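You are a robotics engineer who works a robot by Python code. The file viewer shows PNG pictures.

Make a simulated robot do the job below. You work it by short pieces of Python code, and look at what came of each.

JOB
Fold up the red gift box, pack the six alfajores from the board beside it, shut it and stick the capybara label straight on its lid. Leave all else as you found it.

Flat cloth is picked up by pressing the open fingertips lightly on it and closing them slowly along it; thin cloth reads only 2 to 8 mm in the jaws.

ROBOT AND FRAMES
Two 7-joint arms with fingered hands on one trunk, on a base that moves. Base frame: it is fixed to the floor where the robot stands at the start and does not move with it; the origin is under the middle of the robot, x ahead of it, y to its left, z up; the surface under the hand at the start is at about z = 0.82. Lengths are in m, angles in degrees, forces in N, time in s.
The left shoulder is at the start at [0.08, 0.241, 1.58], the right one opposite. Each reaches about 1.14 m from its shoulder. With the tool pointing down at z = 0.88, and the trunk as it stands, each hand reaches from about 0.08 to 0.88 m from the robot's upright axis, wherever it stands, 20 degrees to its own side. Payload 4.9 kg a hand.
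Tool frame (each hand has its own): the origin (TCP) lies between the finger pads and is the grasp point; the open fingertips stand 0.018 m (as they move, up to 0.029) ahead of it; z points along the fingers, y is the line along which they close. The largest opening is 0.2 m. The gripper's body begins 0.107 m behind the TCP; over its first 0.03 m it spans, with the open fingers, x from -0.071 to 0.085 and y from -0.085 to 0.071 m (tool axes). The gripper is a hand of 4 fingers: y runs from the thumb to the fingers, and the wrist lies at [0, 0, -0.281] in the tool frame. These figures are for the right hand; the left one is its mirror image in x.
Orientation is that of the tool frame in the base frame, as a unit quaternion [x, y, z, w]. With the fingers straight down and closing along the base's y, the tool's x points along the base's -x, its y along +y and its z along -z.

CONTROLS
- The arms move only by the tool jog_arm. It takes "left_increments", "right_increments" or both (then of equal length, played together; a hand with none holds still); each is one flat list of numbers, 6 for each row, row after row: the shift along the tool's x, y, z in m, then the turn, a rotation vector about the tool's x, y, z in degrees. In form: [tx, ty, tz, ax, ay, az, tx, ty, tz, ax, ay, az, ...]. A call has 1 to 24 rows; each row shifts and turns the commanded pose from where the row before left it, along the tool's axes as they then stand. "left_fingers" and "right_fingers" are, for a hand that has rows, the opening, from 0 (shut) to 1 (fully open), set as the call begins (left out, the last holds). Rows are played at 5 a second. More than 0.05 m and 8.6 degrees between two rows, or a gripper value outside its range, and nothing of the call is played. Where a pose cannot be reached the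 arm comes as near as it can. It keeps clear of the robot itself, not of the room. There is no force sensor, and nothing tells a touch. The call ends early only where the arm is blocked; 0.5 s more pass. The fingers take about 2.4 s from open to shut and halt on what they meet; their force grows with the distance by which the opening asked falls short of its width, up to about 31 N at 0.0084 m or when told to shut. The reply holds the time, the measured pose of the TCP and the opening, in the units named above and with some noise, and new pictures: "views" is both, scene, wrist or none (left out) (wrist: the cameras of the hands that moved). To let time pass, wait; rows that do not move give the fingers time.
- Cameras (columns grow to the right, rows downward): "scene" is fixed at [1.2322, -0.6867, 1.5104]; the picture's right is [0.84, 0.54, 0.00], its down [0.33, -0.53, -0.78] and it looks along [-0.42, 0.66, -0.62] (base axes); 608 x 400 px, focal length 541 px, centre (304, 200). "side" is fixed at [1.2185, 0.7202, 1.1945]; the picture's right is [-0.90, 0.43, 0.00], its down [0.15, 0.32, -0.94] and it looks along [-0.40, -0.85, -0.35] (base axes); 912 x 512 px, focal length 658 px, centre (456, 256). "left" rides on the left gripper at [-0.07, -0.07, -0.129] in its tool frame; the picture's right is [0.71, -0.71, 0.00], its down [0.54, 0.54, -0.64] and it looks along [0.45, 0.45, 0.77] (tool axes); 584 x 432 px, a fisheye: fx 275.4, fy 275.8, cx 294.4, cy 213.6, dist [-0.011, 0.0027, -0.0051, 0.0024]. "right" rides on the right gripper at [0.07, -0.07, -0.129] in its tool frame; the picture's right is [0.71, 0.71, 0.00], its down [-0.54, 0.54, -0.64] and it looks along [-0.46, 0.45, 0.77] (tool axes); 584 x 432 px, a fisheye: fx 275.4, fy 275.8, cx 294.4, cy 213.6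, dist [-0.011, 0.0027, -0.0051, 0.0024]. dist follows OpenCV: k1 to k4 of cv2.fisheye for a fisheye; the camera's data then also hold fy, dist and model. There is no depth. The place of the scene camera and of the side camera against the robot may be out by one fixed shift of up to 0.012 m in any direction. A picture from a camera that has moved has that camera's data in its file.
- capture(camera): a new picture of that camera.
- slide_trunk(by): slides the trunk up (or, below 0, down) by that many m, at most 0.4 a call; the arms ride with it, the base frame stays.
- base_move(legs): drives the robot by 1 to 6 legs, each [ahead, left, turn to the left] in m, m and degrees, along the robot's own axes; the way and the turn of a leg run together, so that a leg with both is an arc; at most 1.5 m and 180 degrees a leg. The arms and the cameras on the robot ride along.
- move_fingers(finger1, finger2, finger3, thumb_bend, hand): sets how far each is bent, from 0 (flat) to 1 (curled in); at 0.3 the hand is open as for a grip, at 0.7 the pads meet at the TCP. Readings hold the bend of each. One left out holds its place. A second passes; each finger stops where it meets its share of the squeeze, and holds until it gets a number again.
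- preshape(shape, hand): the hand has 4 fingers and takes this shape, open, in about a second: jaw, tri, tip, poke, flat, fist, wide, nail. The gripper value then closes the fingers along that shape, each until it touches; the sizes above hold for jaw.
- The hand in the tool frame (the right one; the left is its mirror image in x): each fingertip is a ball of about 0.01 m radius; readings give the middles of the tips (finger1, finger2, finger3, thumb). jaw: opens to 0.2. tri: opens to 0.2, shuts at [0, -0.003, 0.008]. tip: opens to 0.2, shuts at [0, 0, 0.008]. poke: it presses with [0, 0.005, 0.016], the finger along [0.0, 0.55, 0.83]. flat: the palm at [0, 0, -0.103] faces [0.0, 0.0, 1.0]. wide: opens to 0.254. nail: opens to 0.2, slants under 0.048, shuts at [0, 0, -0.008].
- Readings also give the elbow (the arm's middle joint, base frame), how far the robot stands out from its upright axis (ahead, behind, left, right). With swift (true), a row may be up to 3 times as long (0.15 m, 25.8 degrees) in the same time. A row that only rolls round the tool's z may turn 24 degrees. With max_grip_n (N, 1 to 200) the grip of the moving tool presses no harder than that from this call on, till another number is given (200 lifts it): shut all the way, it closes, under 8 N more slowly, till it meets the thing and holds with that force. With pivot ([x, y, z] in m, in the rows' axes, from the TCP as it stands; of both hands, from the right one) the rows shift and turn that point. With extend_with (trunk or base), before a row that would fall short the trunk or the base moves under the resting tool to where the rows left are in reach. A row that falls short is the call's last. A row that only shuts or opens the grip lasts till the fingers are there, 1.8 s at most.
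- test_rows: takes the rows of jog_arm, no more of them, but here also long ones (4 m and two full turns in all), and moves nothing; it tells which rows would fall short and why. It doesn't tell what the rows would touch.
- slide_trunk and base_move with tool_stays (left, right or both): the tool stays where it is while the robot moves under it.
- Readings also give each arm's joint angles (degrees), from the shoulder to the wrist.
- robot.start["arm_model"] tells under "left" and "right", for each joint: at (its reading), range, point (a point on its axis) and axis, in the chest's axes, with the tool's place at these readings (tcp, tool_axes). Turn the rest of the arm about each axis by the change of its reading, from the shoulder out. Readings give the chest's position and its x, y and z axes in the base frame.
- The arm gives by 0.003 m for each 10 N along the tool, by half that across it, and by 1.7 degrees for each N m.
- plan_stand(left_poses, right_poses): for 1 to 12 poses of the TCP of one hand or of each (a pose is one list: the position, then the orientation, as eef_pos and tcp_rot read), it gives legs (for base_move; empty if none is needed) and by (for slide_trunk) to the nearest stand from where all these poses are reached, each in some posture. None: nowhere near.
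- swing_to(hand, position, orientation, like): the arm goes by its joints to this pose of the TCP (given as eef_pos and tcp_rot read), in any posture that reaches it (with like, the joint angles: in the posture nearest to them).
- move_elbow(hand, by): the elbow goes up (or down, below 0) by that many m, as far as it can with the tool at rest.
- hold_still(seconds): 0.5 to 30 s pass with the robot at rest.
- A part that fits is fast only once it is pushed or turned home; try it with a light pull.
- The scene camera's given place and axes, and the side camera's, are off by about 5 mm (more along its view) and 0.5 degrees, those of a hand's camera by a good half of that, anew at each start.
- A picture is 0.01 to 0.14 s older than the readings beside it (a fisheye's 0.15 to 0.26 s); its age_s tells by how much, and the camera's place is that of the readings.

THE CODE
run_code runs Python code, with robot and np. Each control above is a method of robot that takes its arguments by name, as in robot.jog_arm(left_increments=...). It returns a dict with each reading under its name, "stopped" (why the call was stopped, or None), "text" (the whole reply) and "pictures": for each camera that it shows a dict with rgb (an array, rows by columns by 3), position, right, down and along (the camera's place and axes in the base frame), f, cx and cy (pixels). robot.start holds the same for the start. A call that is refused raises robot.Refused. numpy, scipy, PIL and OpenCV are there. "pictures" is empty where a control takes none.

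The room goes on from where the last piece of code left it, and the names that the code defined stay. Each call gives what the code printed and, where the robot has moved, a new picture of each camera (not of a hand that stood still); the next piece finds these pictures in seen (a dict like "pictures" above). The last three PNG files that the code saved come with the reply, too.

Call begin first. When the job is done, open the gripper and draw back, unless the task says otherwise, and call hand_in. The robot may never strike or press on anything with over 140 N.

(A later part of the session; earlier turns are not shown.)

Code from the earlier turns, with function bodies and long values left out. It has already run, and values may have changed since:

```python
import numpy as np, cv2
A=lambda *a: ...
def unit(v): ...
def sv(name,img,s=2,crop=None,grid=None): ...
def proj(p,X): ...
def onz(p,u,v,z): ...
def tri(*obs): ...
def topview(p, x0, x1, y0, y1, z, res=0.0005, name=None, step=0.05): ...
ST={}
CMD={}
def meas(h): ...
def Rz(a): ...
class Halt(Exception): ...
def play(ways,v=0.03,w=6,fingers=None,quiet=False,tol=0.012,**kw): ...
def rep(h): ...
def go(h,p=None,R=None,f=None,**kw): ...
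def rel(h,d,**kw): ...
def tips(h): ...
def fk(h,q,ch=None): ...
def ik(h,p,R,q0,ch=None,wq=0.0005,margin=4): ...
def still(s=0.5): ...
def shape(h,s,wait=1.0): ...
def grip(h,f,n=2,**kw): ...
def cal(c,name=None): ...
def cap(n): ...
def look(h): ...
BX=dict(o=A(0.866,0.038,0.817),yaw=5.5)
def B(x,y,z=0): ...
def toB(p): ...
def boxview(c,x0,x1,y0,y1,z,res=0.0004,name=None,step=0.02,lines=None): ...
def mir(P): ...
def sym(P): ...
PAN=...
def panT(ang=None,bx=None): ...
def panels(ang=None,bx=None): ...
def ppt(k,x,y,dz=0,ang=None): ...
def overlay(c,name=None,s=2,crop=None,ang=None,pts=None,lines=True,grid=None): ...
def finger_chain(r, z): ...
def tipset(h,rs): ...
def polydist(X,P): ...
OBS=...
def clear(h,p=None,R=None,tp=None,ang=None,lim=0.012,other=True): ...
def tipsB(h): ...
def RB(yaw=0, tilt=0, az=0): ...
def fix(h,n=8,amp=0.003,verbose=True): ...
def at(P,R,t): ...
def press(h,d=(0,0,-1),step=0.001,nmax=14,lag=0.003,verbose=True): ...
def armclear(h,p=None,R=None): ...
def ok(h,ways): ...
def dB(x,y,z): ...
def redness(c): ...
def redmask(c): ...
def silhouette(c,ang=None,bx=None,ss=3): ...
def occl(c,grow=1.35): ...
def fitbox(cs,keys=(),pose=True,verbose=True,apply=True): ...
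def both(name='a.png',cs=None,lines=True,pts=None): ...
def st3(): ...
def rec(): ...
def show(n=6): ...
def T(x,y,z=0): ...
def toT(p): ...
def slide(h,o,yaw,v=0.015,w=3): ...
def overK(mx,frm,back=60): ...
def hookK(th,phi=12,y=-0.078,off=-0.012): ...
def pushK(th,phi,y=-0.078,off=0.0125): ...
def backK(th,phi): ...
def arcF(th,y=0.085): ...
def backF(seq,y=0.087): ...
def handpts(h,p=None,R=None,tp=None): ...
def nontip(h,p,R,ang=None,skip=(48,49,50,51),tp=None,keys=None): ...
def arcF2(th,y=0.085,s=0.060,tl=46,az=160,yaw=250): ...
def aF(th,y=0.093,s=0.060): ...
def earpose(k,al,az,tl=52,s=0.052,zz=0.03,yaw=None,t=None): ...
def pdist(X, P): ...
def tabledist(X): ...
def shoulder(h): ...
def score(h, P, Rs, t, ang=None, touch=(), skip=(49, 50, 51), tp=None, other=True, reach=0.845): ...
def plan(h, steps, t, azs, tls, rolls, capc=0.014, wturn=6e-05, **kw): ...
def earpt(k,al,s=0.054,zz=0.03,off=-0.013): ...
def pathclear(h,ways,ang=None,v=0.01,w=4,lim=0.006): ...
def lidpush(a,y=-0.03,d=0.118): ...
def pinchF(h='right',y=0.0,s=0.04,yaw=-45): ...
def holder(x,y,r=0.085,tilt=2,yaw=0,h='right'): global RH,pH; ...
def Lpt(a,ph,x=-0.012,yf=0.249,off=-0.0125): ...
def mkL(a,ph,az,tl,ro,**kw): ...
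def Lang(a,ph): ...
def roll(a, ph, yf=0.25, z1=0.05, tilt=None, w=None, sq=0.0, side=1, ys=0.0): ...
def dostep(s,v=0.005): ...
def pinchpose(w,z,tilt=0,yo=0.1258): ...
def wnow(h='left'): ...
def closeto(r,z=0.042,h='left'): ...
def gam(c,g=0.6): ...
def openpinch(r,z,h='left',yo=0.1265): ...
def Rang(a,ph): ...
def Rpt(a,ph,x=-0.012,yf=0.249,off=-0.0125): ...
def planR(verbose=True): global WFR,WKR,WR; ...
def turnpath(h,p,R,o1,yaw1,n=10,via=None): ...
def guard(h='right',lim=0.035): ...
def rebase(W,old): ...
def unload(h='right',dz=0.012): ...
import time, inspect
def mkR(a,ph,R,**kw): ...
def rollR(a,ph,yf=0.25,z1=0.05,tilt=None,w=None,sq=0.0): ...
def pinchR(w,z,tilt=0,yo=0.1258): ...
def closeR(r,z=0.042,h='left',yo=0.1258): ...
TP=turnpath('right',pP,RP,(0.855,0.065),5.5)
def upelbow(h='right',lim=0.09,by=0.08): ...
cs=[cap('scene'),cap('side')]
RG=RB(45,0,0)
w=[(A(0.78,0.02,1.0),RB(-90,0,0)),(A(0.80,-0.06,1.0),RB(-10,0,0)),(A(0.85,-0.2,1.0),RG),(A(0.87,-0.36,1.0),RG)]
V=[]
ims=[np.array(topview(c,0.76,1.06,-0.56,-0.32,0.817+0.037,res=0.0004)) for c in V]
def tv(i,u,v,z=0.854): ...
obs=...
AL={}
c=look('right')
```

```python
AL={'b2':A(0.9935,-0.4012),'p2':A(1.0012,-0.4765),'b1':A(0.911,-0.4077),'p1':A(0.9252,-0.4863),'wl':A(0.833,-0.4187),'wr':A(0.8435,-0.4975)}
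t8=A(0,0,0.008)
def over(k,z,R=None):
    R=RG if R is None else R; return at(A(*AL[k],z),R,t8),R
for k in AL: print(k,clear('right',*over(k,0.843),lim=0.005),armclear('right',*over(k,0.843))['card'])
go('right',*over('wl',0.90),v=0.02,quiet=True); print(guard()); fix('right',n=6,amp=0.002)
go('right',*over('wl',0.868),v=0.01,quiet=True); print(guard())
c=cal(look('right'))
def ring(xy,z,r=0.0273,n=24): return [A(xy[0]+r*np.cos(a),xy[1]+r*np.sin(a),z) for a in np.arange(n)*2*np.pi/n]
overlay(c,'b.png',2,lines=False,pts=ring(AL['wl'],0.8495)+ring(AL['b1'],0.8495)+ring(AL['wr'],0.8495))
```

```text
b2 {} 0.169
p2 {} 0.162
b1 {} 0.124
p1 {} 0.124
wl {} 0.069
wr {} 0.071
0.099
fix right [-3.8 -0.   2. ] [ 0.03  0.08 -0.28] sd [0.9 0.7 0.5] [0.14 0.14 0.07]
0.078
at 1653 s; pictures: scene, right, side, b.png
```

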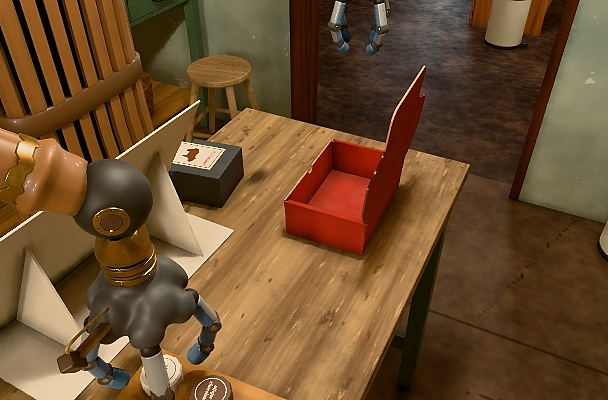

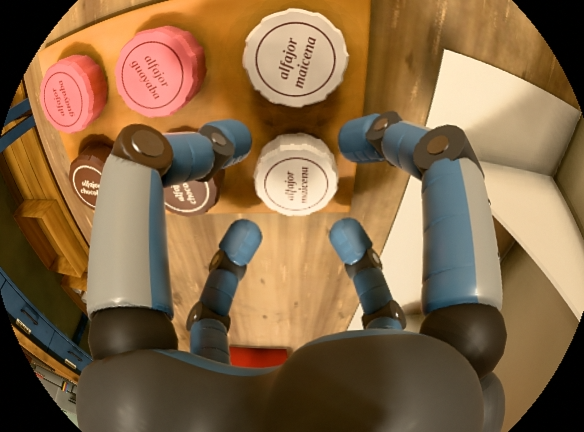

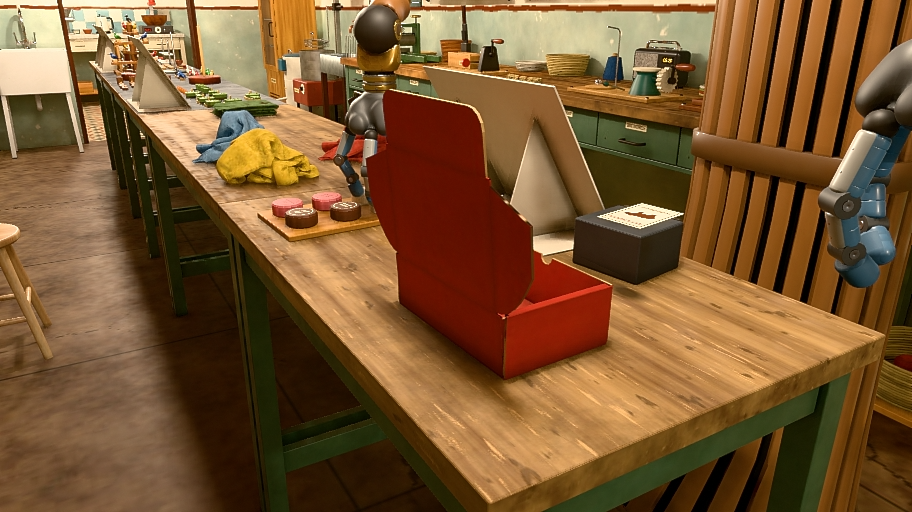

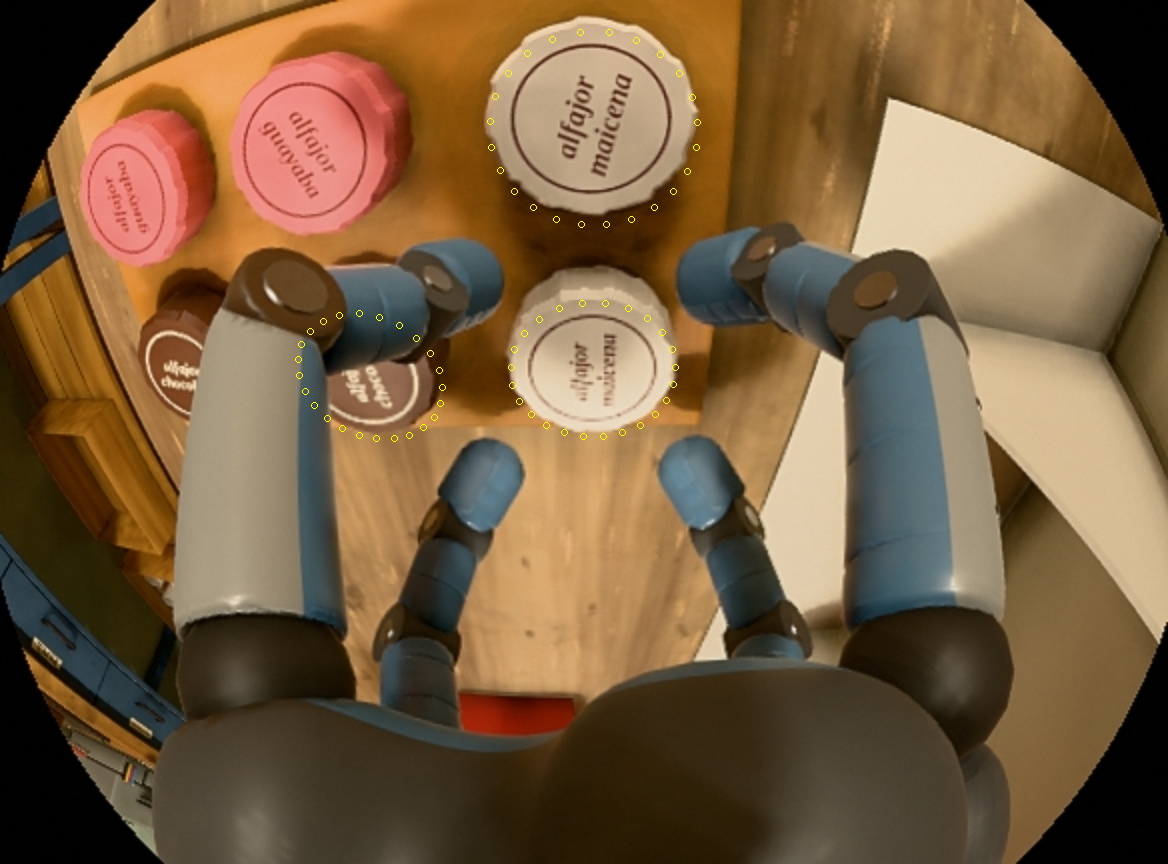

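```python
for k,(u,v) in {'wl':(590,363),'wr':(591,117),'p1':(305,152),'p2':(127,208)}.items():
    X=onz(c,u/2-.25,v/2-.25,0.8495); print(k,X,AL[k])
AL['wl']=onz(c,590/2-.25,363/2-.25,0.8495)[:2]; AL['wr']=onz(c,591/2-.25,117/2-.25,0.8495)[:2]
go('right',*over('wl',0.868),v=0.01,quiet=True); go('right',*over('wl',0.848),v=0.005,quiet=True); print(guard())
L=press('right',step=0.001,nmax=10,lag=0.002)
print(tips('right'),CMD['right'][0])
```

```text
wl [ 0.8347 -0.4234  0.8495] [ 0.833  -0.4187]
wr [ 0.8447 -0.5012  0.8495] [ 0.8435 -0.4975]
p1 [ 0.9245 -0.4885  0.8495] [ 0.9252 -0.4863]
p2 [ 1.0014 -0.4753  0.8495] [ 1.0012 -0.4765]
0.065
right lags [ 0.1 -1.4 -1.1 -0.1  0.5  1.1  2.2] tips [[-124.9, -517.4, 26.6], [-124.7, -450.3, 25.9], [-57.2, -449.8, 26.3], [-58.0, -516.3, 26.0]]
[[ 0.8057 -0.4619  0.8436]
 [ 0.7963 -0.3955  0.8429]
 [ 0.8631 -0.3853  0.8433]
 [ 0.8717 -0.4513  0.843 ]] [ 0.8347 -0.4234  0.849 ]
at 1662 s; pictures: scene, right, side
```

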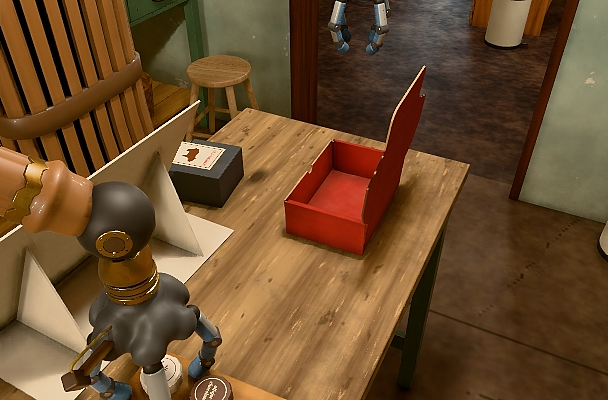

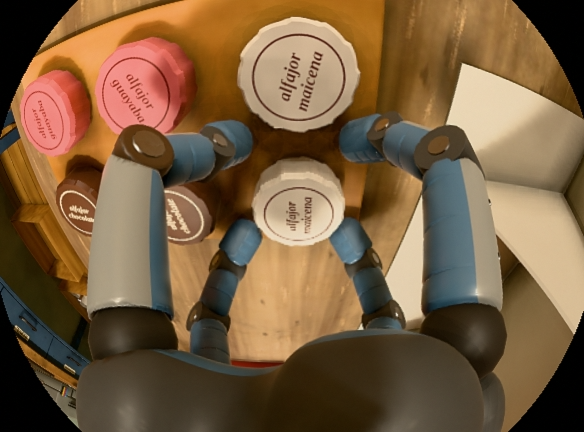

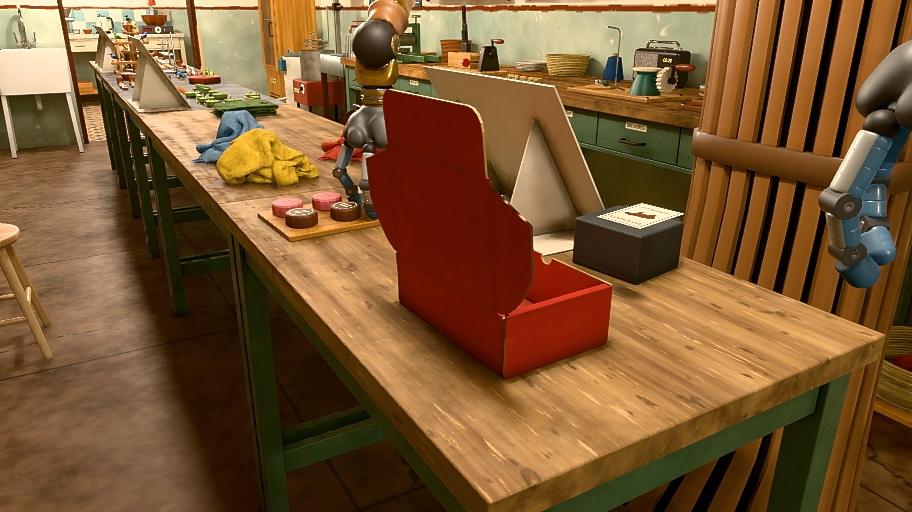

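```python
ZP=0.8455
go('right',*over('wl',ZP),v=0.002,quiet=True); still(0.5)
grip('right',0,n=3,max_grip_n=6); still(1.0); print(ST['right_finger_gap'],ST['right_fingertips']); rep('right')
go('right',*over('wl',ZP+0.03),v=0.006,quiet=True); still(0.5); print(ST['right_finger_gap'])
c=cal(look('right')); p,R=meas('right'); overlay(c,'b.png',2,lines=False,pts=ring(p[:2],p[2]-0.008+0.004))
```

```text
0.0522 [[0.0351, 0.0002, 0.0073], [-0.0001, 0.035, 0.0074], [-0.0353, -0.0004, 0.0084], [-0.0005, -0.0361, 0.0078]]
right t 1666.0 p [ 0.8348 -0.4235  0.8531] err mm [ 0.1 -0.1 -0.4] rot 0.2 gap 0.0522 q [74.5, 68.1, -133.2, 95.9, 57.1, -53.3, -96.3]
0.0522
at 1668 s; pictures: scene, right, side, b.png
```

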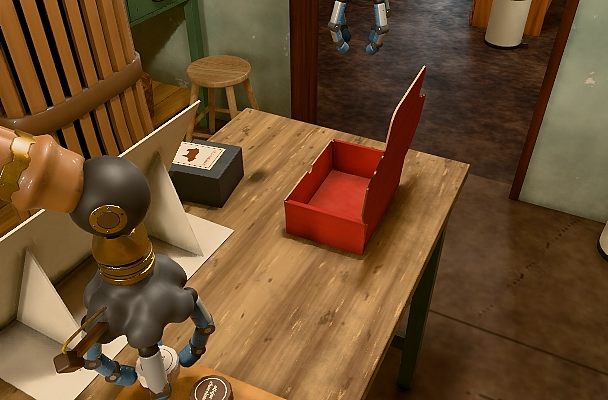

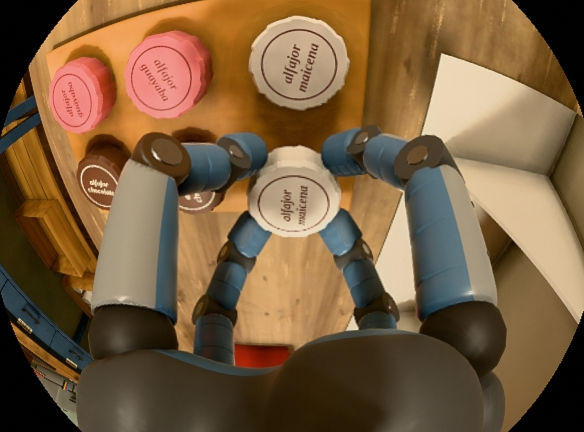

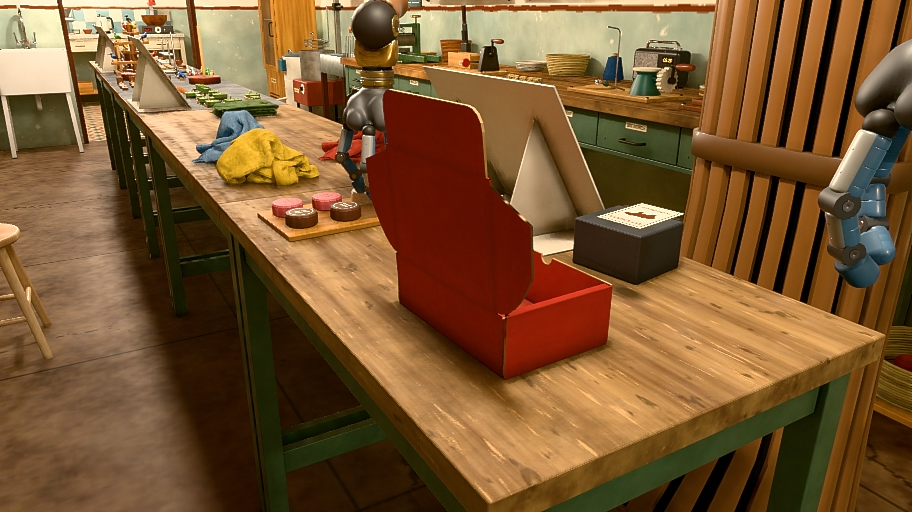

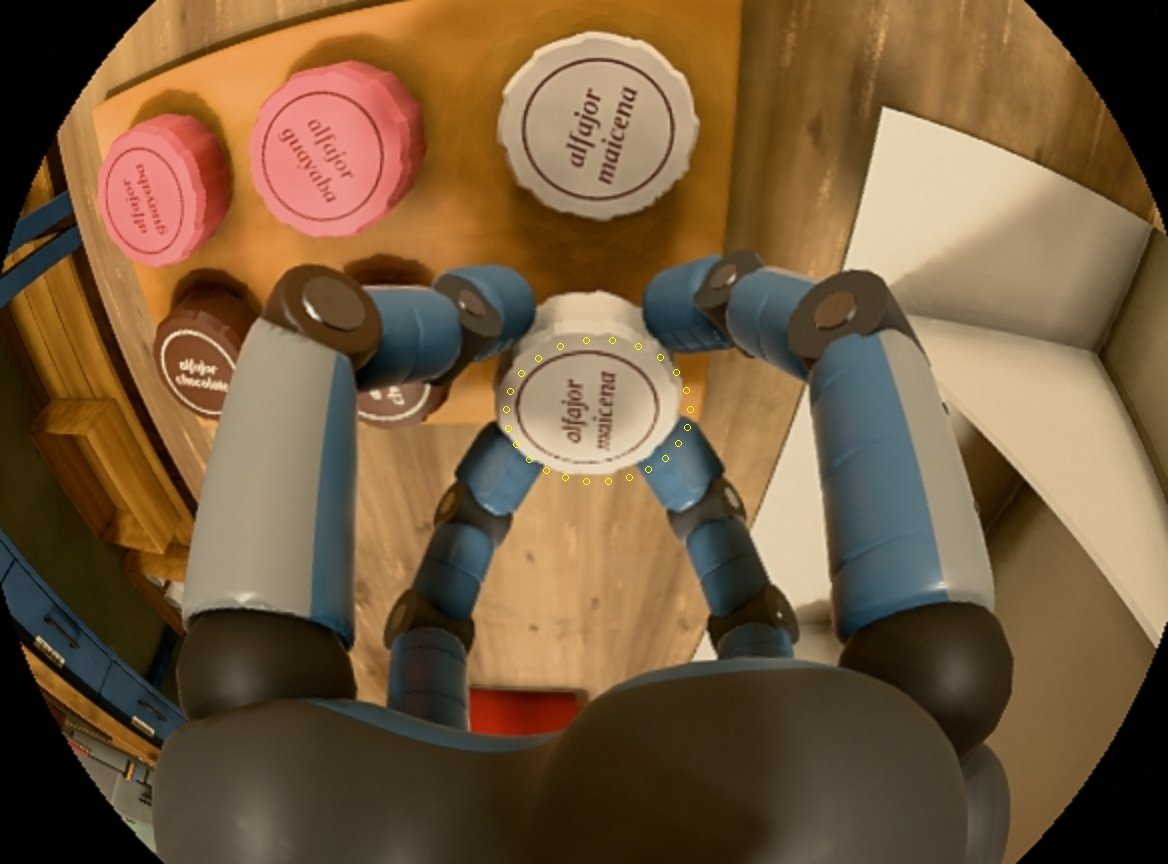

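```python
def inbox(x,y,z,R=None):
    R=RG if R is None else R; return at(B(x,y,z),R,t8),R
def armlid(h='right',p=None,R=None):
    q=A(ST[h+'_joint angles'])
    if p is not None: q,e=ik(h,p,R,q,margin=1)
    _,_,pts=fk(h,q); X=np.r_[np.linspace(pts[1],pts[3],10),np.linspace(pts[3],pts[5],12)]
    return round(float(min(polydist(X,P).min() for k,P in panels().items() if k in('T','lid','DL','DR'))-0.06),3)
def safeway(h,w,v=0.025,wd=6,lim=0.004):
    pc=pathclear(h,w,lim=lim)
    bad={k:x for k,x in pc.items() if (k in PAN and k!='base') or (k in OBS and x[0]<15) or (k=='hand' and x[0]<12)}
    if bad: print('path',pc); raise Halt()
    ok(h,w)
    for p,R in w:
        go(h,p,R,v=v,w=wd,quiet=True)
        if h=='right': guard()
def carry(k,x,y,R=None):
    w=[over(k,0.945,R),inbox(-0.03,-0.30,0.13,R),inbox(-0.025,y,0.13,R)]
    print([armlid('right',*a) for a in w+[inbox(x,y,0.02,R)]]); safeway('right',w)
carry('wl',-0.006,-0.035)
fix('right',n=4,amp=0.002)
cs=[cap('scene'),cap('side')]; fitbox(cs,['K'],apply=False); c=cal(look('right')); overlay(c,'b.png',2)
print(pathclear('right',[inbox(-0.006,-0.035,0.09),inbox(-0.006,-0.035,0.019)],lim=0.012),armclear('right'))
```

```text
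[0.369, 0.221, 0.125, 0.05]
fix right [ 1.3 -2.1 -0.4] [-0.12  0.04  0.12] sd [0.7 0.4 0.4] [0.08 0.07 0.14]
fit cost 3280->3280 shift mm [0. 0.] o [0.8555 0.068  0.817 ] yaw 8.20 {'K': np.float64(86.5)}
{'Rr': (8.9, 11, 13), 'Ri': (8.5, 12, 13), 'F': (8.4, 12, 13), 'base': (5.6, 12, 13), 'table': (7.1, 12, 13)} {'q': [28.0, 57.0, -109.0, 99.0, 54.0, -80.0, -57.0], 'e': 0, 'card': 0.165, 'elbow': [0.77, -0.37, 1.34]}
at 1681 s; pictures: scene, right, side, b.png
```

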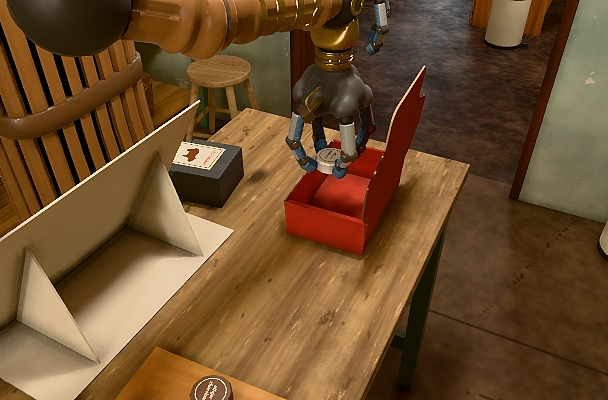

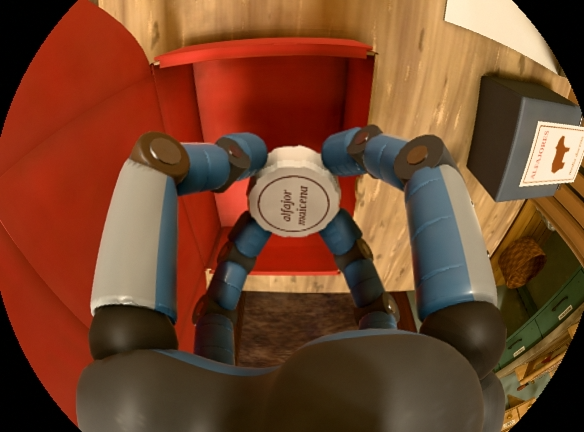

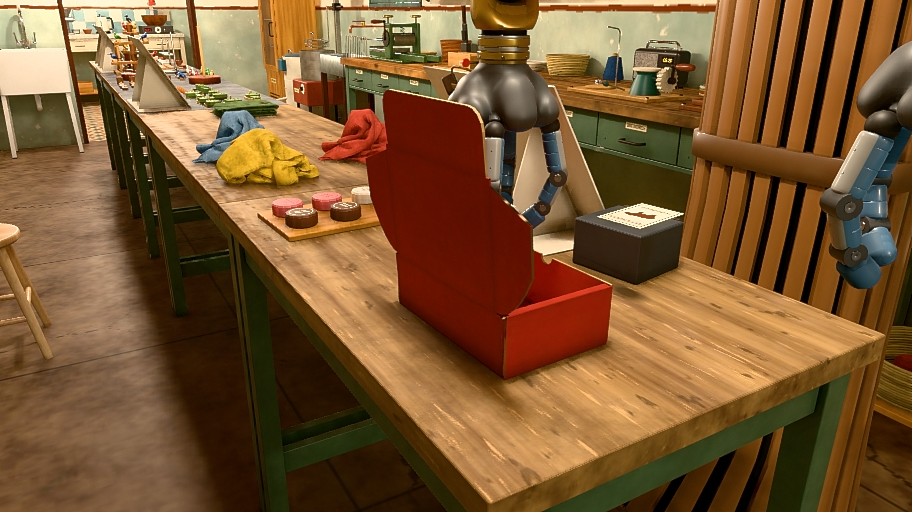

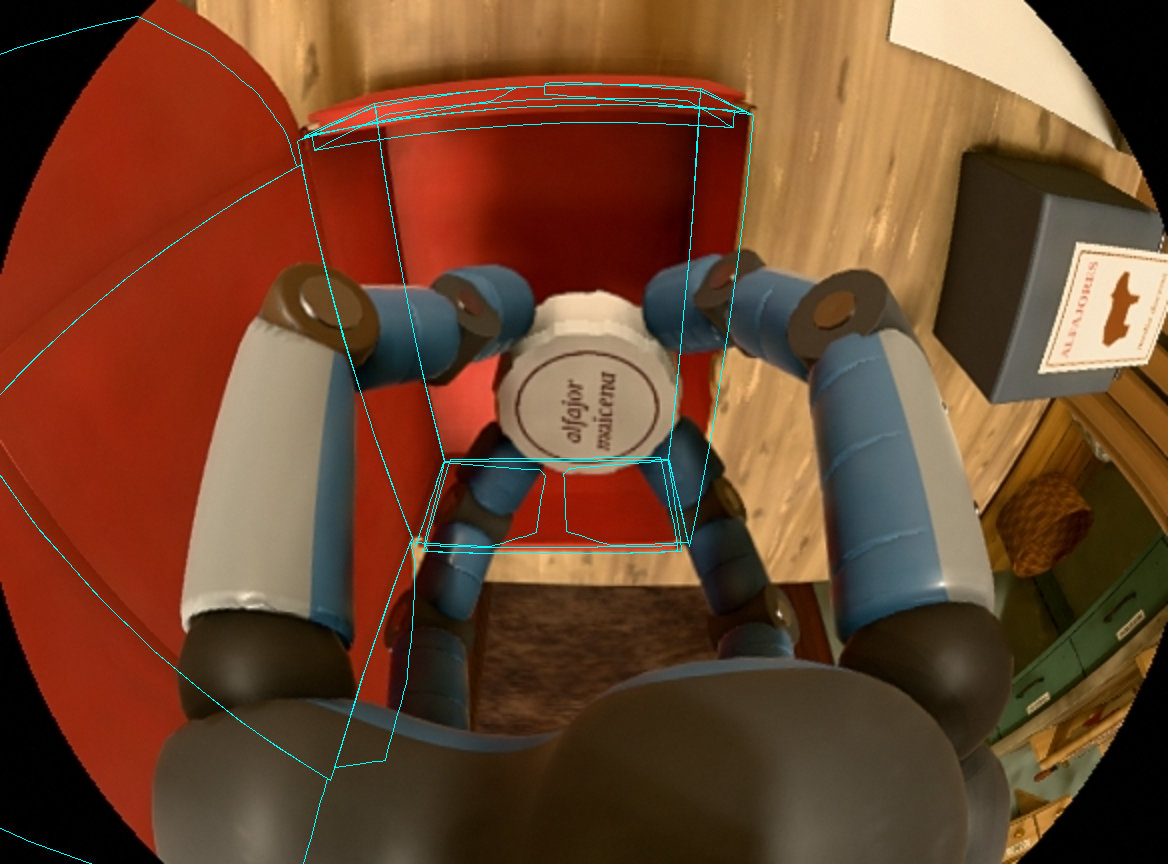

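```python
ZD=0.019
def setdown(x,y,R=None,f=0.315):
    play({'right':[inbox(x,y,0.09,R),inbox(x,y,0.035,R)]},v=0.012,quiet=True); guard()
    go('right',*inbox(x,y,ZD+0.002,R),v=0.004,quiet=True); go('right',*inbox(x,y,ZD-0.0005,R),v=0.0015,quiet=True); still(0.5)
    print('down err',((meas('right')[0]-CMD['right'][0])*1000).round(1),tipsB('right').round(1).tolist())
    grip('right',f,n=3); still(0.7); print('gap',ST['right_finger_gap'])
    go('right',*inbox(x,y,0.04,R),v=0.006,quiet=True)
    play({'right':[inbox(x,y,0.075,R),inbox(-0.02,y,0.115,R)]},v=0.012,quiet=True)
setdown(-0.006,-0.035)
shape('right','poke',wait=1.5); print(ST['right_fingertips'])
cs=[cap('scene'),cap('side')]; fitbox(cs,['K'])
c=cal(look('right')); boxview(c,-0.09,0.09,-0.12,0.12,0.0255,name='b.png')
```

```text
down err [ 0.2  1.  -0.7] [[-29.7, -57.3, 17.0], [-28.6, -9.9, 17.7], [19.7, -9.4, 17.5], [20.2, -59.4, 18.1]]
gap 0.0614
[[0.0344, 0.0001, -0.0385], [-0.0001, 0.034, -0.0384], [-0.034, 0.0004, -0.0394], [0.0005, 0.0001, 0.0081]]
fit cost 3561->3561 shift mm [0. 0.] o [0.8555 0.068  0.817 ] yaw 8.20 {'K': np.float64(86.5)}
at 1694 s; pictures: scene, right, side, b.png
```

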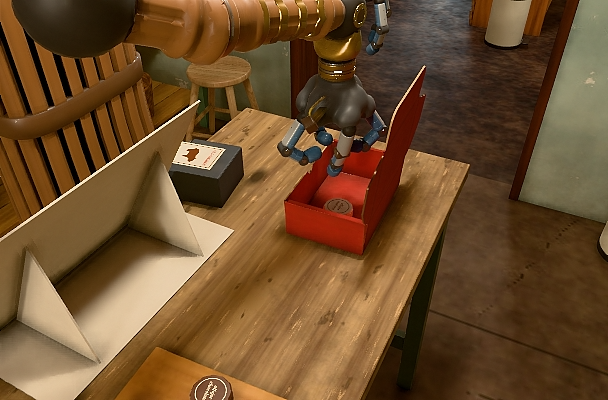

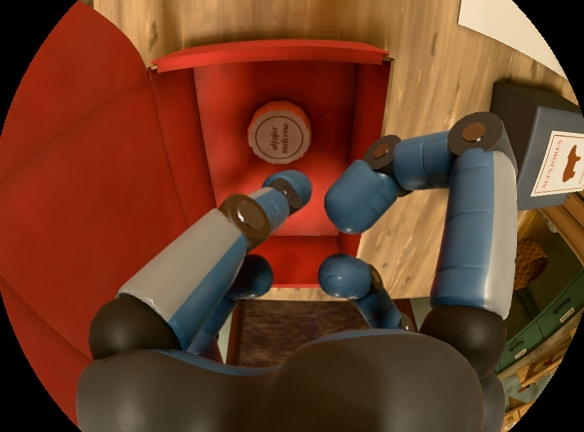

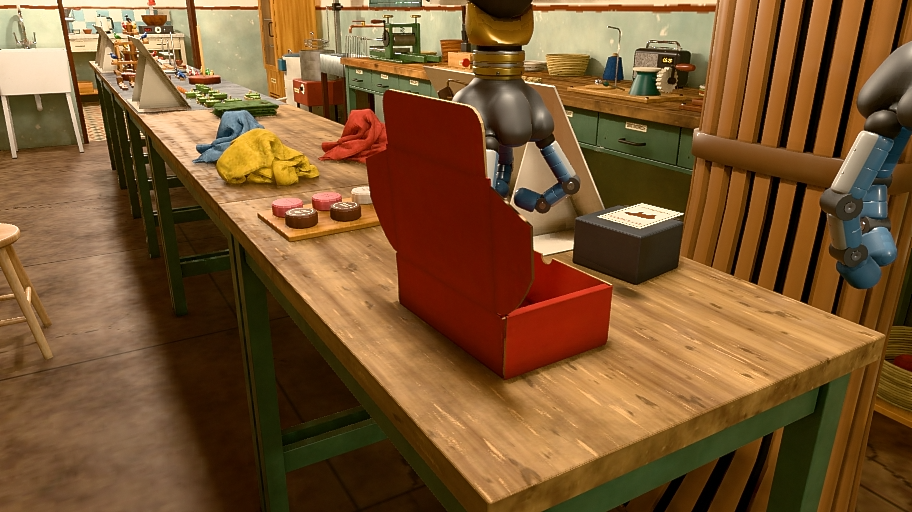

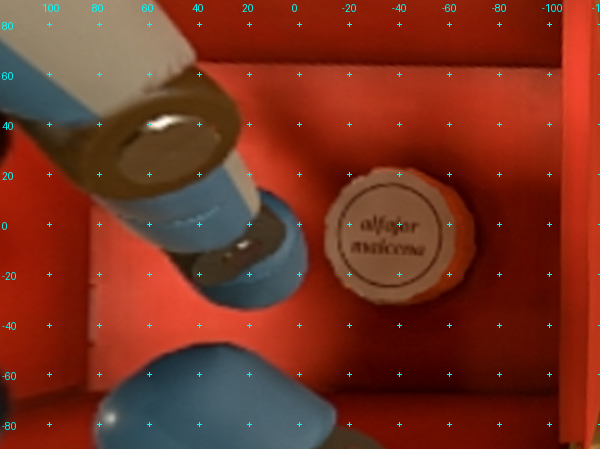

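```python
DISC={}
def pushplan(P0,P1,gap=0.006,z=0.0205,verbose=True):
    P0=A(P0);P1=A(P1); d=unit(P1-P0); s=P0-d*(0.0365+gap); e=P1-d*0.0365
    G=[(ps,0,0) for ps in range(0,91,15)]+[(ps,tl,az) for ps in range(0,91,15) for tl in (6,12,18,24) for az in range(0,360,30)]
    Rs=np.array([RB(*g) for g in G]); sc=np.full(len(G),1.)
    for P in [B(*s,0.10),B(*s,0.07),B(*s,0.045),B(*s,z),B(*(s+e)/2,z),B(*e,z),B(*(e-d*0.005),0.05)]:
        X0,r=handpts('right',np.zeros(3),np.eye(3)); X=np.einsum('nij,mj->nmi',Rs,X0-t8)+P
        for k,Q in panels().items():
            if k!='base': sc=np.minimum(sc,(pdist(X,Q)-r-0.0015).min(1))
    pen=np.array([0.00008*g[1]+0.00002*abs(g[0]-45) for g in G])
    i=int(np.argmax(np.minimum(sc,0.012)-pen))
    oth={k:round(float(np.linalg.norm(s-v)-0.0365),4) for k,v in DISC.items() if np.linalg.norm(v-P0)>0.01}
    if verbose: print('push',G[i],round(sc[i],4),'start',s,'end',e,'others',oth)
    R=Rs[i]; return [inbox(*s,0.10,R),inbox(*s,z,R),inbox(*e,z,R),inbox(*(e-d*0.005),z+0.003,R),inbox(*(e-d*0.005),0.05,R)],sc[i]
def push(P0,P1,**kw):
    w,sc=pushplan(P0,P1,**kw); assert sc>0.003
    yv=float(np.clip(toB(w[-1][0])[1],-0.03,0.03)); up=[inbox(-0.012,yv,0.085,w[0][1]),inbox(-0.02,yv,0.115)]
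    safeway('right',[(w[0][0]+dB(-0.005,0,0.01),w[0][1]),w[0]],v=0.015,wd=5,lim=0.003)
    pc={k:x for k,x in pathclear('right',w[1:]+up,lim=0.003).items() if k in PAN and k!='base'}; assert not pc,pc
    ok('right',w[1:]+up)
    go('right',*w[1],v=0.01,quiet=True); guard(); go('right',*w[2],v=0.004,quiet=True); still(0.5); print('push err',((meas('right')[0]-CMD['right'][0])*1000).round(1))
    play({'right':w[3:]},v=0.007,quiet=True); play({'right':up},v=0.015,w=5,quiet=True)
def lookin(name='b.png'):
    cs=[cap('scene'),cap('side')]; fitbox(cs,['K']); c=cal(look('right')); boxview(gam(c,0.75),-0.09,0.09,-0.12,0.12,0.0255,res=0.0003,name=name); return c
push((-0.004,-0.036),(-0.024,-0.069)); c=lookin()
```

```text
push (45, 6, 210) -0.0109 start [0.018  0.0003] end [-0.0051 -0.0378] others {}
Traceback (most recent call last):
  File "code171", line 25, in <module>
    push((-0.004,-0.036),(-0.024,-0.069)); c=lookin()
    ~~~~^^^^^^^^^^^^^^^^^^^^^^^^^^^^^^^^^
  File "code171", line 16, in push
    w,sc=pushplan(P0,P1,**kw); assert sc>0.003
                                      ^^^^^^^^
AssertionError
at 1694 s; pictures: none, as the robot has not moved
```

```python
go('right',CMD['right'][0]+dB(-0.02,0,0.02),v=0.015,quiet=True)
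shape('right','jaw',wait=0); grip('right',0.02,n=3,max_grip_n=6); still(2.0); print(ST['right_fingertips'])
RC=0.0365
def pushplan(P0,P1,gap=0.005,z=0.021,verbose=True,psis=range(15,76,10)):
    P0=A(P0);P1=A(P1); d=unit(P1-P0); n=A(-d[1],d[0]); tp=A(ST['right_fingertips']); best=None
    X0,r=handpts('right',np.zeros(3),np.eye(3)); PQ={k:Q for k,Q in panels().items() if k in('F','K','lid','T','Li','Ri','Lr','Rr','DL','DR')}
    RBm=Rz(BX['yaw']).T
    for g in [(ps,0,0) for ps in psis]+[(ps,tl,az) for ps in psis for tl in (5,10,15,20) for az in range(0,360,45)]:
        R=RB(*g); T=(tp-t8)@(RBm@R).T; a=T[:,:2]@d; b=T[:,:2]@n; o=np.argsort(-a)
        crad=a[o[0]]-a[o[1]]<0.0035
        lat=(b[o[0]]+b[o[1]])/2 if crad else b[o[0]]
        if crad: lat+=(a[o[0]]-a[o[1]])/abs(b[o[0]]-b[o[1]])*RC*np.sign(b[o[1]]-b[o[0]])
        fw=max(a[i]+np.sqrt(max(RC**2-(b[i]-lat)**2,0)) for i in o[:2]); zz=z-T[:,2].min()-0.002
        s=P0-d*(fw+gap)-n*lat; e=P1-d*fw-n*lat
        X=np.concatenate([(X0-t8)@R.T+P for P in [B(*s,0.10),B(*s,0.075),B(*s,0.055),B(*s,0.035),B(*s,zz),B(*e,zz),B(*(e-d*0.005),0.05)]]); rr=np.tile(r,7)
        sc=min((pdist(X,Q)-rr-0.0015).min() for Q in PQ.values())
        od=min([np.linalg.norm(q+T[:,:2]-v,axis=1).min()-RC for k,v in DISC.items() if np.linalg.norm(v-P0)>0.01 for q in np.linspace(s,e,5)]+[1])
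        val=min(sc,0.009)+min(od,0.002)-0.00008*g[1]+0.002*crad
        if best is None or val>best[0]: best=(val,g,sc,od,s,e,zz,R,crad)
    val,g,sc,od,s,e,zz,R,crad=best
    if verbose: print('push',g,'clear',round(sc,4),'discs',round(od,4),'cradle',crad,'start',s,'end',e,round(zz,4))
    return [inbox(*s,0.10,R),inbox(*s,zz,R),inbox(*e,zz,R),inbox(*(e-d*0.005),zz+0.003,R),inbox(*(e-d*0.005),0.05,R)],sc
t0=time.time(); pushplan((-0.004,-0.036),(-0.024,-0.069)); print(time.time()-t0)
push((-0.004,-0.036),(-0.024,-0.069)); c=lookin()
```

```text
[[0.0121, 0.0006, 0.0084], [0.0001, 0.013, 0.009], [-0.0116, -0.0002, 0.0078], [-0.0008, -0.013, 0.009]]
push (25, 5, 135) clear 0.0068 discs 1 cradle True start [0.0137 0.0093] end [-0.0088 -0.028 ] 0.0211
1.976987361907959
push (25, 5, 135) clear 0.0068 discs 1 cradle True start [0.0137 0.0093] end [-0.0088 -0.028 ] 0.0211
push err [-0.1  2.   1.3]
fit cost 3235->3235 shift mm [0. 0.] o [0.8555 0.068  0.817 ] yaw 8.20 {'K': np.float64(86.5)}
at 1716 s; pictures: scene, right, side, b.png
```

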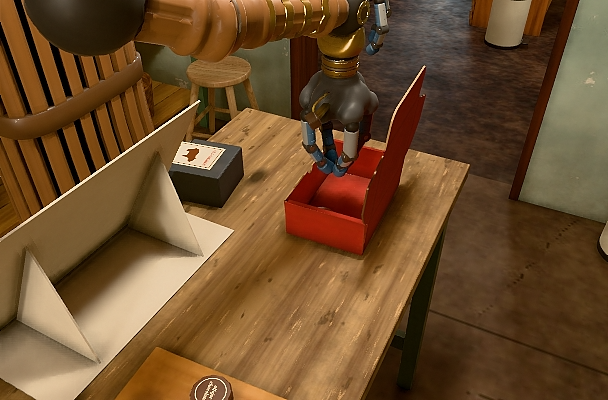

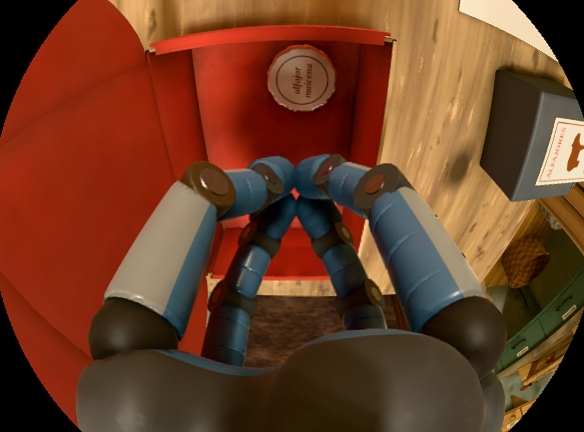

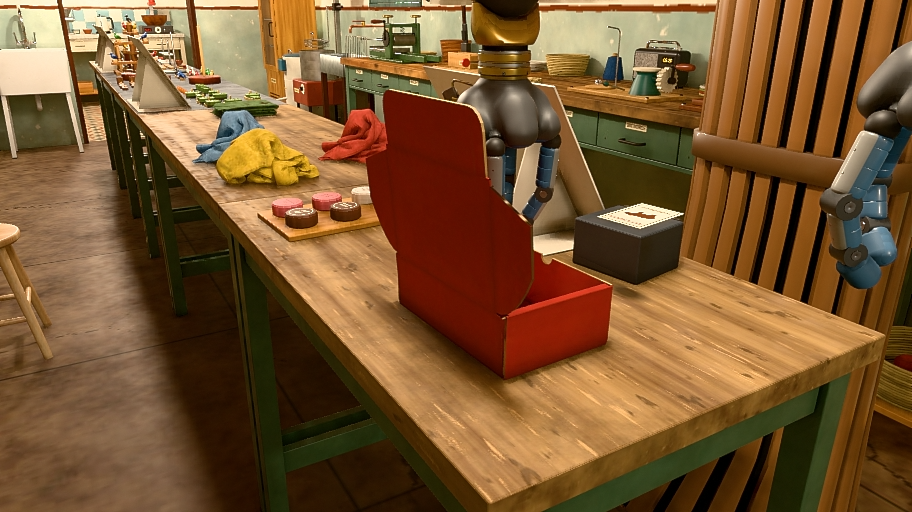

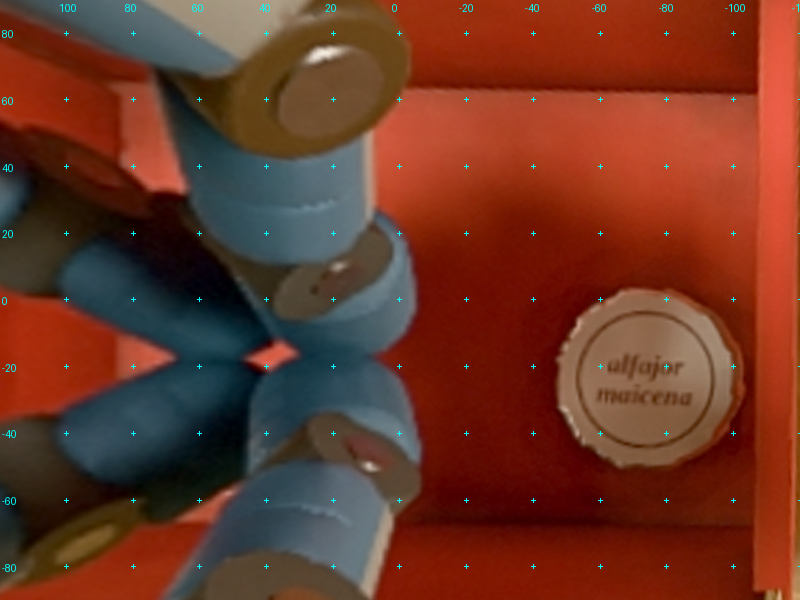

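```python
DISC['wl']=A(-0.024,-0.071)
AL['p1']=A(0.9248,-0.488); AL['b1']=A(0.911,-0.4095); AL['b2']=A(0.9935,-0.402); AL['p2']=A(1.0012,-0.4765); AL['wr']=A(0.8442,-0.4995)
def pick(k,R=None):
    safeway('right',[inbox(-0.03,toB(CMD['right'][0])[1],0.135),inbox(-0.035,-0.30,0.135)])
    grip('right',0.37,n=2)
    safeway('right',[over(k,0.945,R),over(k,0.89,R)]); upelbow(lim=0.075,by=0.05); fix('right',n=4,amp=0.002,verbose=False)
    go('right',*over(k,0.865,R),v=0.01,quiet=True); guard()
    c=cal(look('right')); im=overlay(c,None,2,(190,110,410,290),lines=False,pts=ring(AL[k],0.8495))
    zp=ZP+(0 if R is None else 0.003)
    go('right',*over(k,zp,R),v=0.004,quiet=True); still(0.5); guard()
    e=meas('right')[0]-CMD['right'][0]; assert e[2]<0.003,e
    grip('right',0,n=3,max_grip_n=6); still(1.0); g=ST['right_finger_gap']
    go('right',*over(k,zp+0.03,R),v=0.006,quiet=True); still(0.5); print(k,'gap',g,ST['right_finger_gap'],ST['right_fingertips'])
    c=look('right'); im2=overlay(c,None,2,(190,110,410,290),lines=False); sv('c.png',np.hstack([np.array(im),np.array(im2)]),1)
    assert 0.047<ST['right_finger_gap']<0.058
def bunch(): grip('right',0.02,n=3); still(1.0)
pick('wr'); carry('wr',0.005,0.0); fix('right',n=4,amp=0.002,verbose=False); setdown(0.005,0.0); bunch()
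push((0.005,0.0),(0.040,-0.068)); c=lookin()
```

```text
wr gap 0.0495 0.0495 [[0.035, -0.0001, 0.0075], [-0.0003, 0.0349, 0.0087], [-0.035, -0.0003, 0.009], [0.0002, -0.0358, 0.0083]]
[0.429, 0.221, 0.125, 0.039]
down err [-0.8 -1.6  2.2] [[-21.5, -25.7, 21.8], [-20.6, 23.2, 19.5], [28.2, 23.5, 21.0], [28.2, -26.6, 21.1]]
gap 0.0631
push (45, 5, 135) clear 0.0031 discs 0.0086 cradle False start [-0.0218  0.0454] end [ 0.0155 -0.027 ] 0.0205
push err [-1.6 -2.1  2.3]
fit cost 3351->3271 shift mm [ 0. -2.] o [0.8555 0.066  0.817 ] yaw 8.20 {'K': np.float64(86.5)}
at 1778 s; pictures: scene, right, side, c.png, b.png
```

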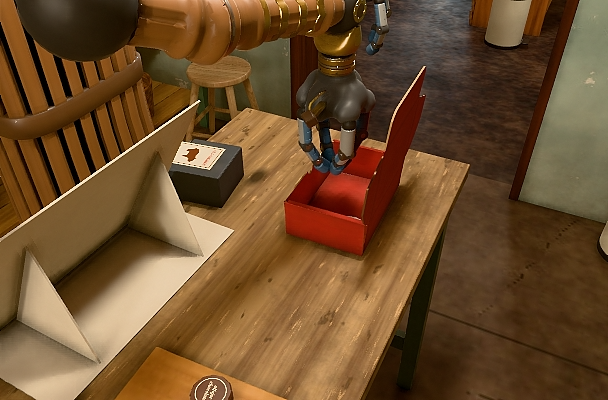

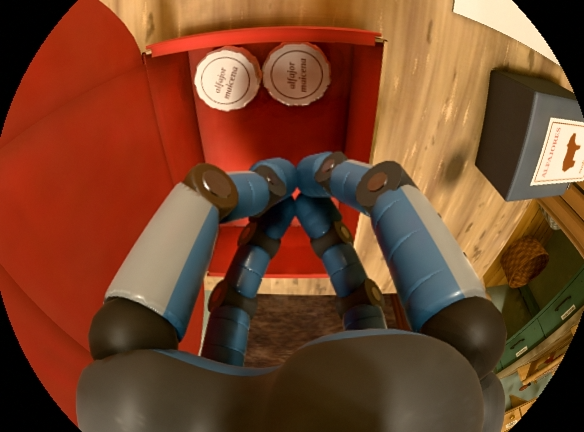

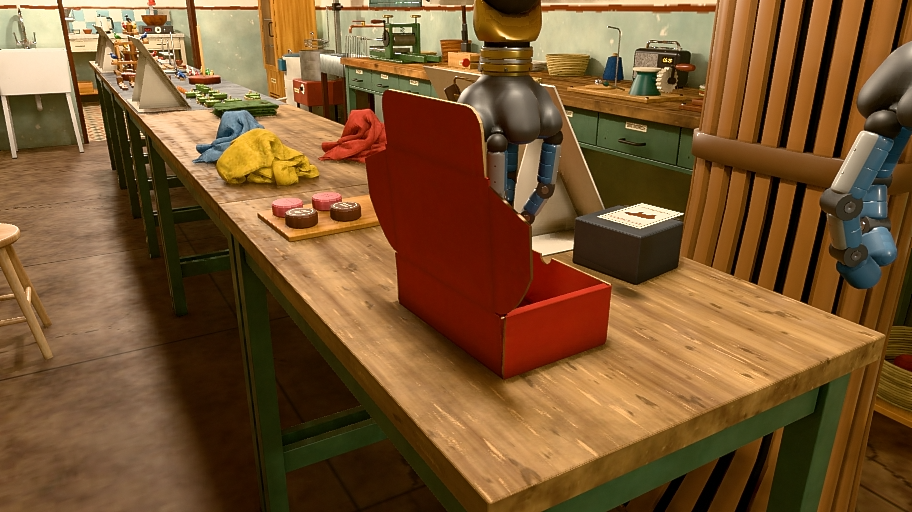

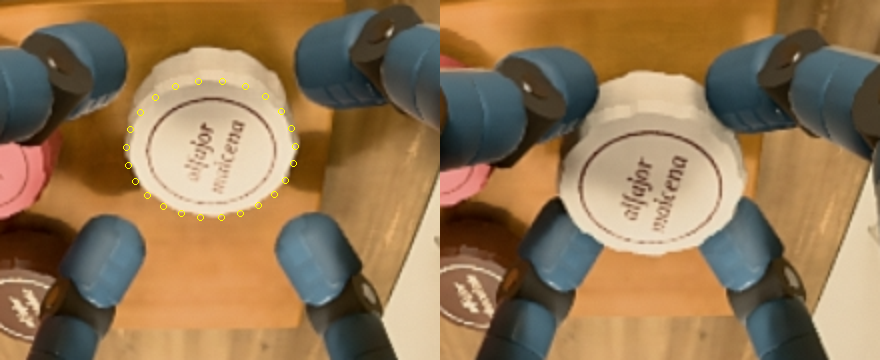

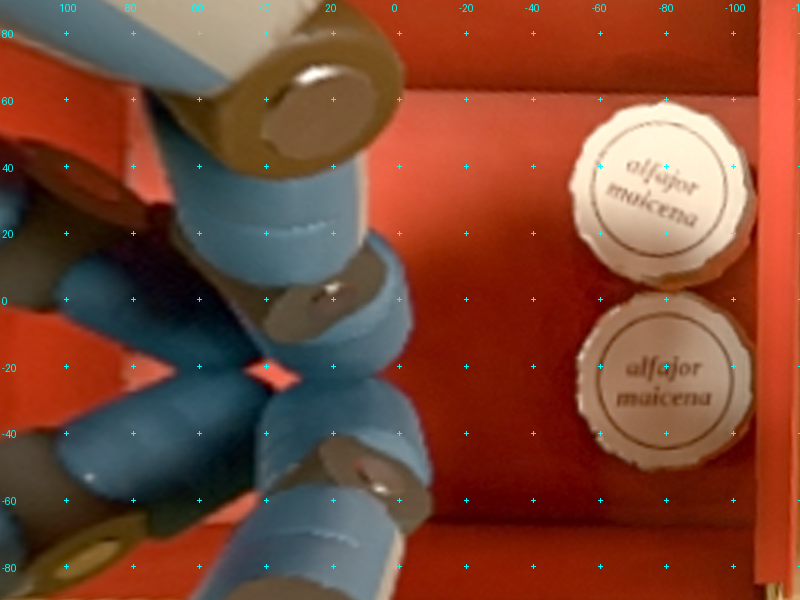

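```python
RC=0.042
DISC['wl']=A(-0.024,-0.079); DISC['wr']=A(0.033,-0.078)
def dragplan(P0,P1,lead=0.004,psis=range(25,66,10)):
    P0=A(P0);P1=A(P1); d=unit(P1-P0); tp=A(ST['right_fingertips']); best=None
    X0,r=handpts('right',np.zeros(3),np.eye(3)); PQ={k:Q for k,Q in panels().items() if k in('F','K','lid','T','Li','Ri','Lr','Rr','DL','DR')}
    RBm=Rz(BX['yaw']).T
    for g in [(ps,0,0) for ps in psis]+[(ps,tl,az) for ps in psis for tl in (6,12,18,24,30) for az in range(0,360,15)]:
        R=RB(*g); T=(tp-t8)@(RBm@R).T; low=T[:,2]<T[:,2].min()+0.0012; c=T[low].mean(0)
        s=A(*(P0+d*lead),0.041)-c; e=s+A(*(P1-P0),0)
        X=np.concatenate([(X0-t8)@R.T+B(*P) for P in [s+A(0,0,0.02),s,e,e+A(0,0,0.02)]]); rr=np.tile(r,4)
        sc=min((pdist(X,Q)-rr-0.0015).min() for Q in PQ.values())
        val=min(sc,0.008)-0.00008*g[1]
        if best is None or val>best[0]: best=(val,g,sc,s,e,R)
    val,g,sc,s,e,R=best; print('drag',g,round(sc,4),s,e); return s,e,R,sc
def drag(P0,P1,lag=0.0014,**kw):
    s,e,R,sc=dragplan(P0,P1,**kw); assert sc>0.003
    safeway('right',[inbox(np.clip(s[0],-0.012,0.0),np.clip(s[1],-0.04,0.04),0.085,R),inbox(s[0],s[1],s[2]+0.018,R)],v=0.012,wd=5,lim=0.003)
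    fix('right',n=6,amp=0.001); go('right',*inbox(s[0],s[1],s[2]+0.004,R),v=0.004,quiet=True)
    press('right',step=0.0007,nmax=14,lag=lag)
    rel('right',dB(*(e-s)),v=0.002,quiet=True); still(0.5); print('drag err',((meas('right')[0]-CMD['right'][0])*1000).round(1))
    rel('right',(0,0,0.004),v=0.002,quiet=True); rel('right',(0,0,0.014),v=0.007,quiet=True)
    yv=float(np.clip(e[1],-0.03,0.03)); safeway('right',[inbox(-0.008,yv,0.085,R),inbox(-0.02,yv,0.115)],v=0.015,wd=5,lim=0.003)
drag(DISC['wl'],(-0.026,-0.067)); c=lookin()
```

```text
drag (35, 30, 75) 0.0032 [-0.0348 -0.0801  0.0466] [-0.0368 -0.0681  0.0466]
fix right [-1.7 -1.5  1.7] [-0.02  0.03 -0.05] sd [0.6 0.5 0.6] [0.13 0.14 0.17]
right lags [ 0.4 -0.2  0.4  0.9  0.1 -0.5  0.7  1.3  1.8] tips [[-45.2, -87.4, 51.0], [-41.6, -72.1, 42.5], [-25.0, -74.3, 41.2], [-27.7, -89.4, 49.7]]
drag err [1.3 0.6 0.8]
fit cost 3305->3305 shift mm [0. 0.] o [0.8555 0.066  0.817 ] yaw 8.20 {'K': np.float64(86.5)}
at 1806 s; pictures: scene, right, side, b.png
```

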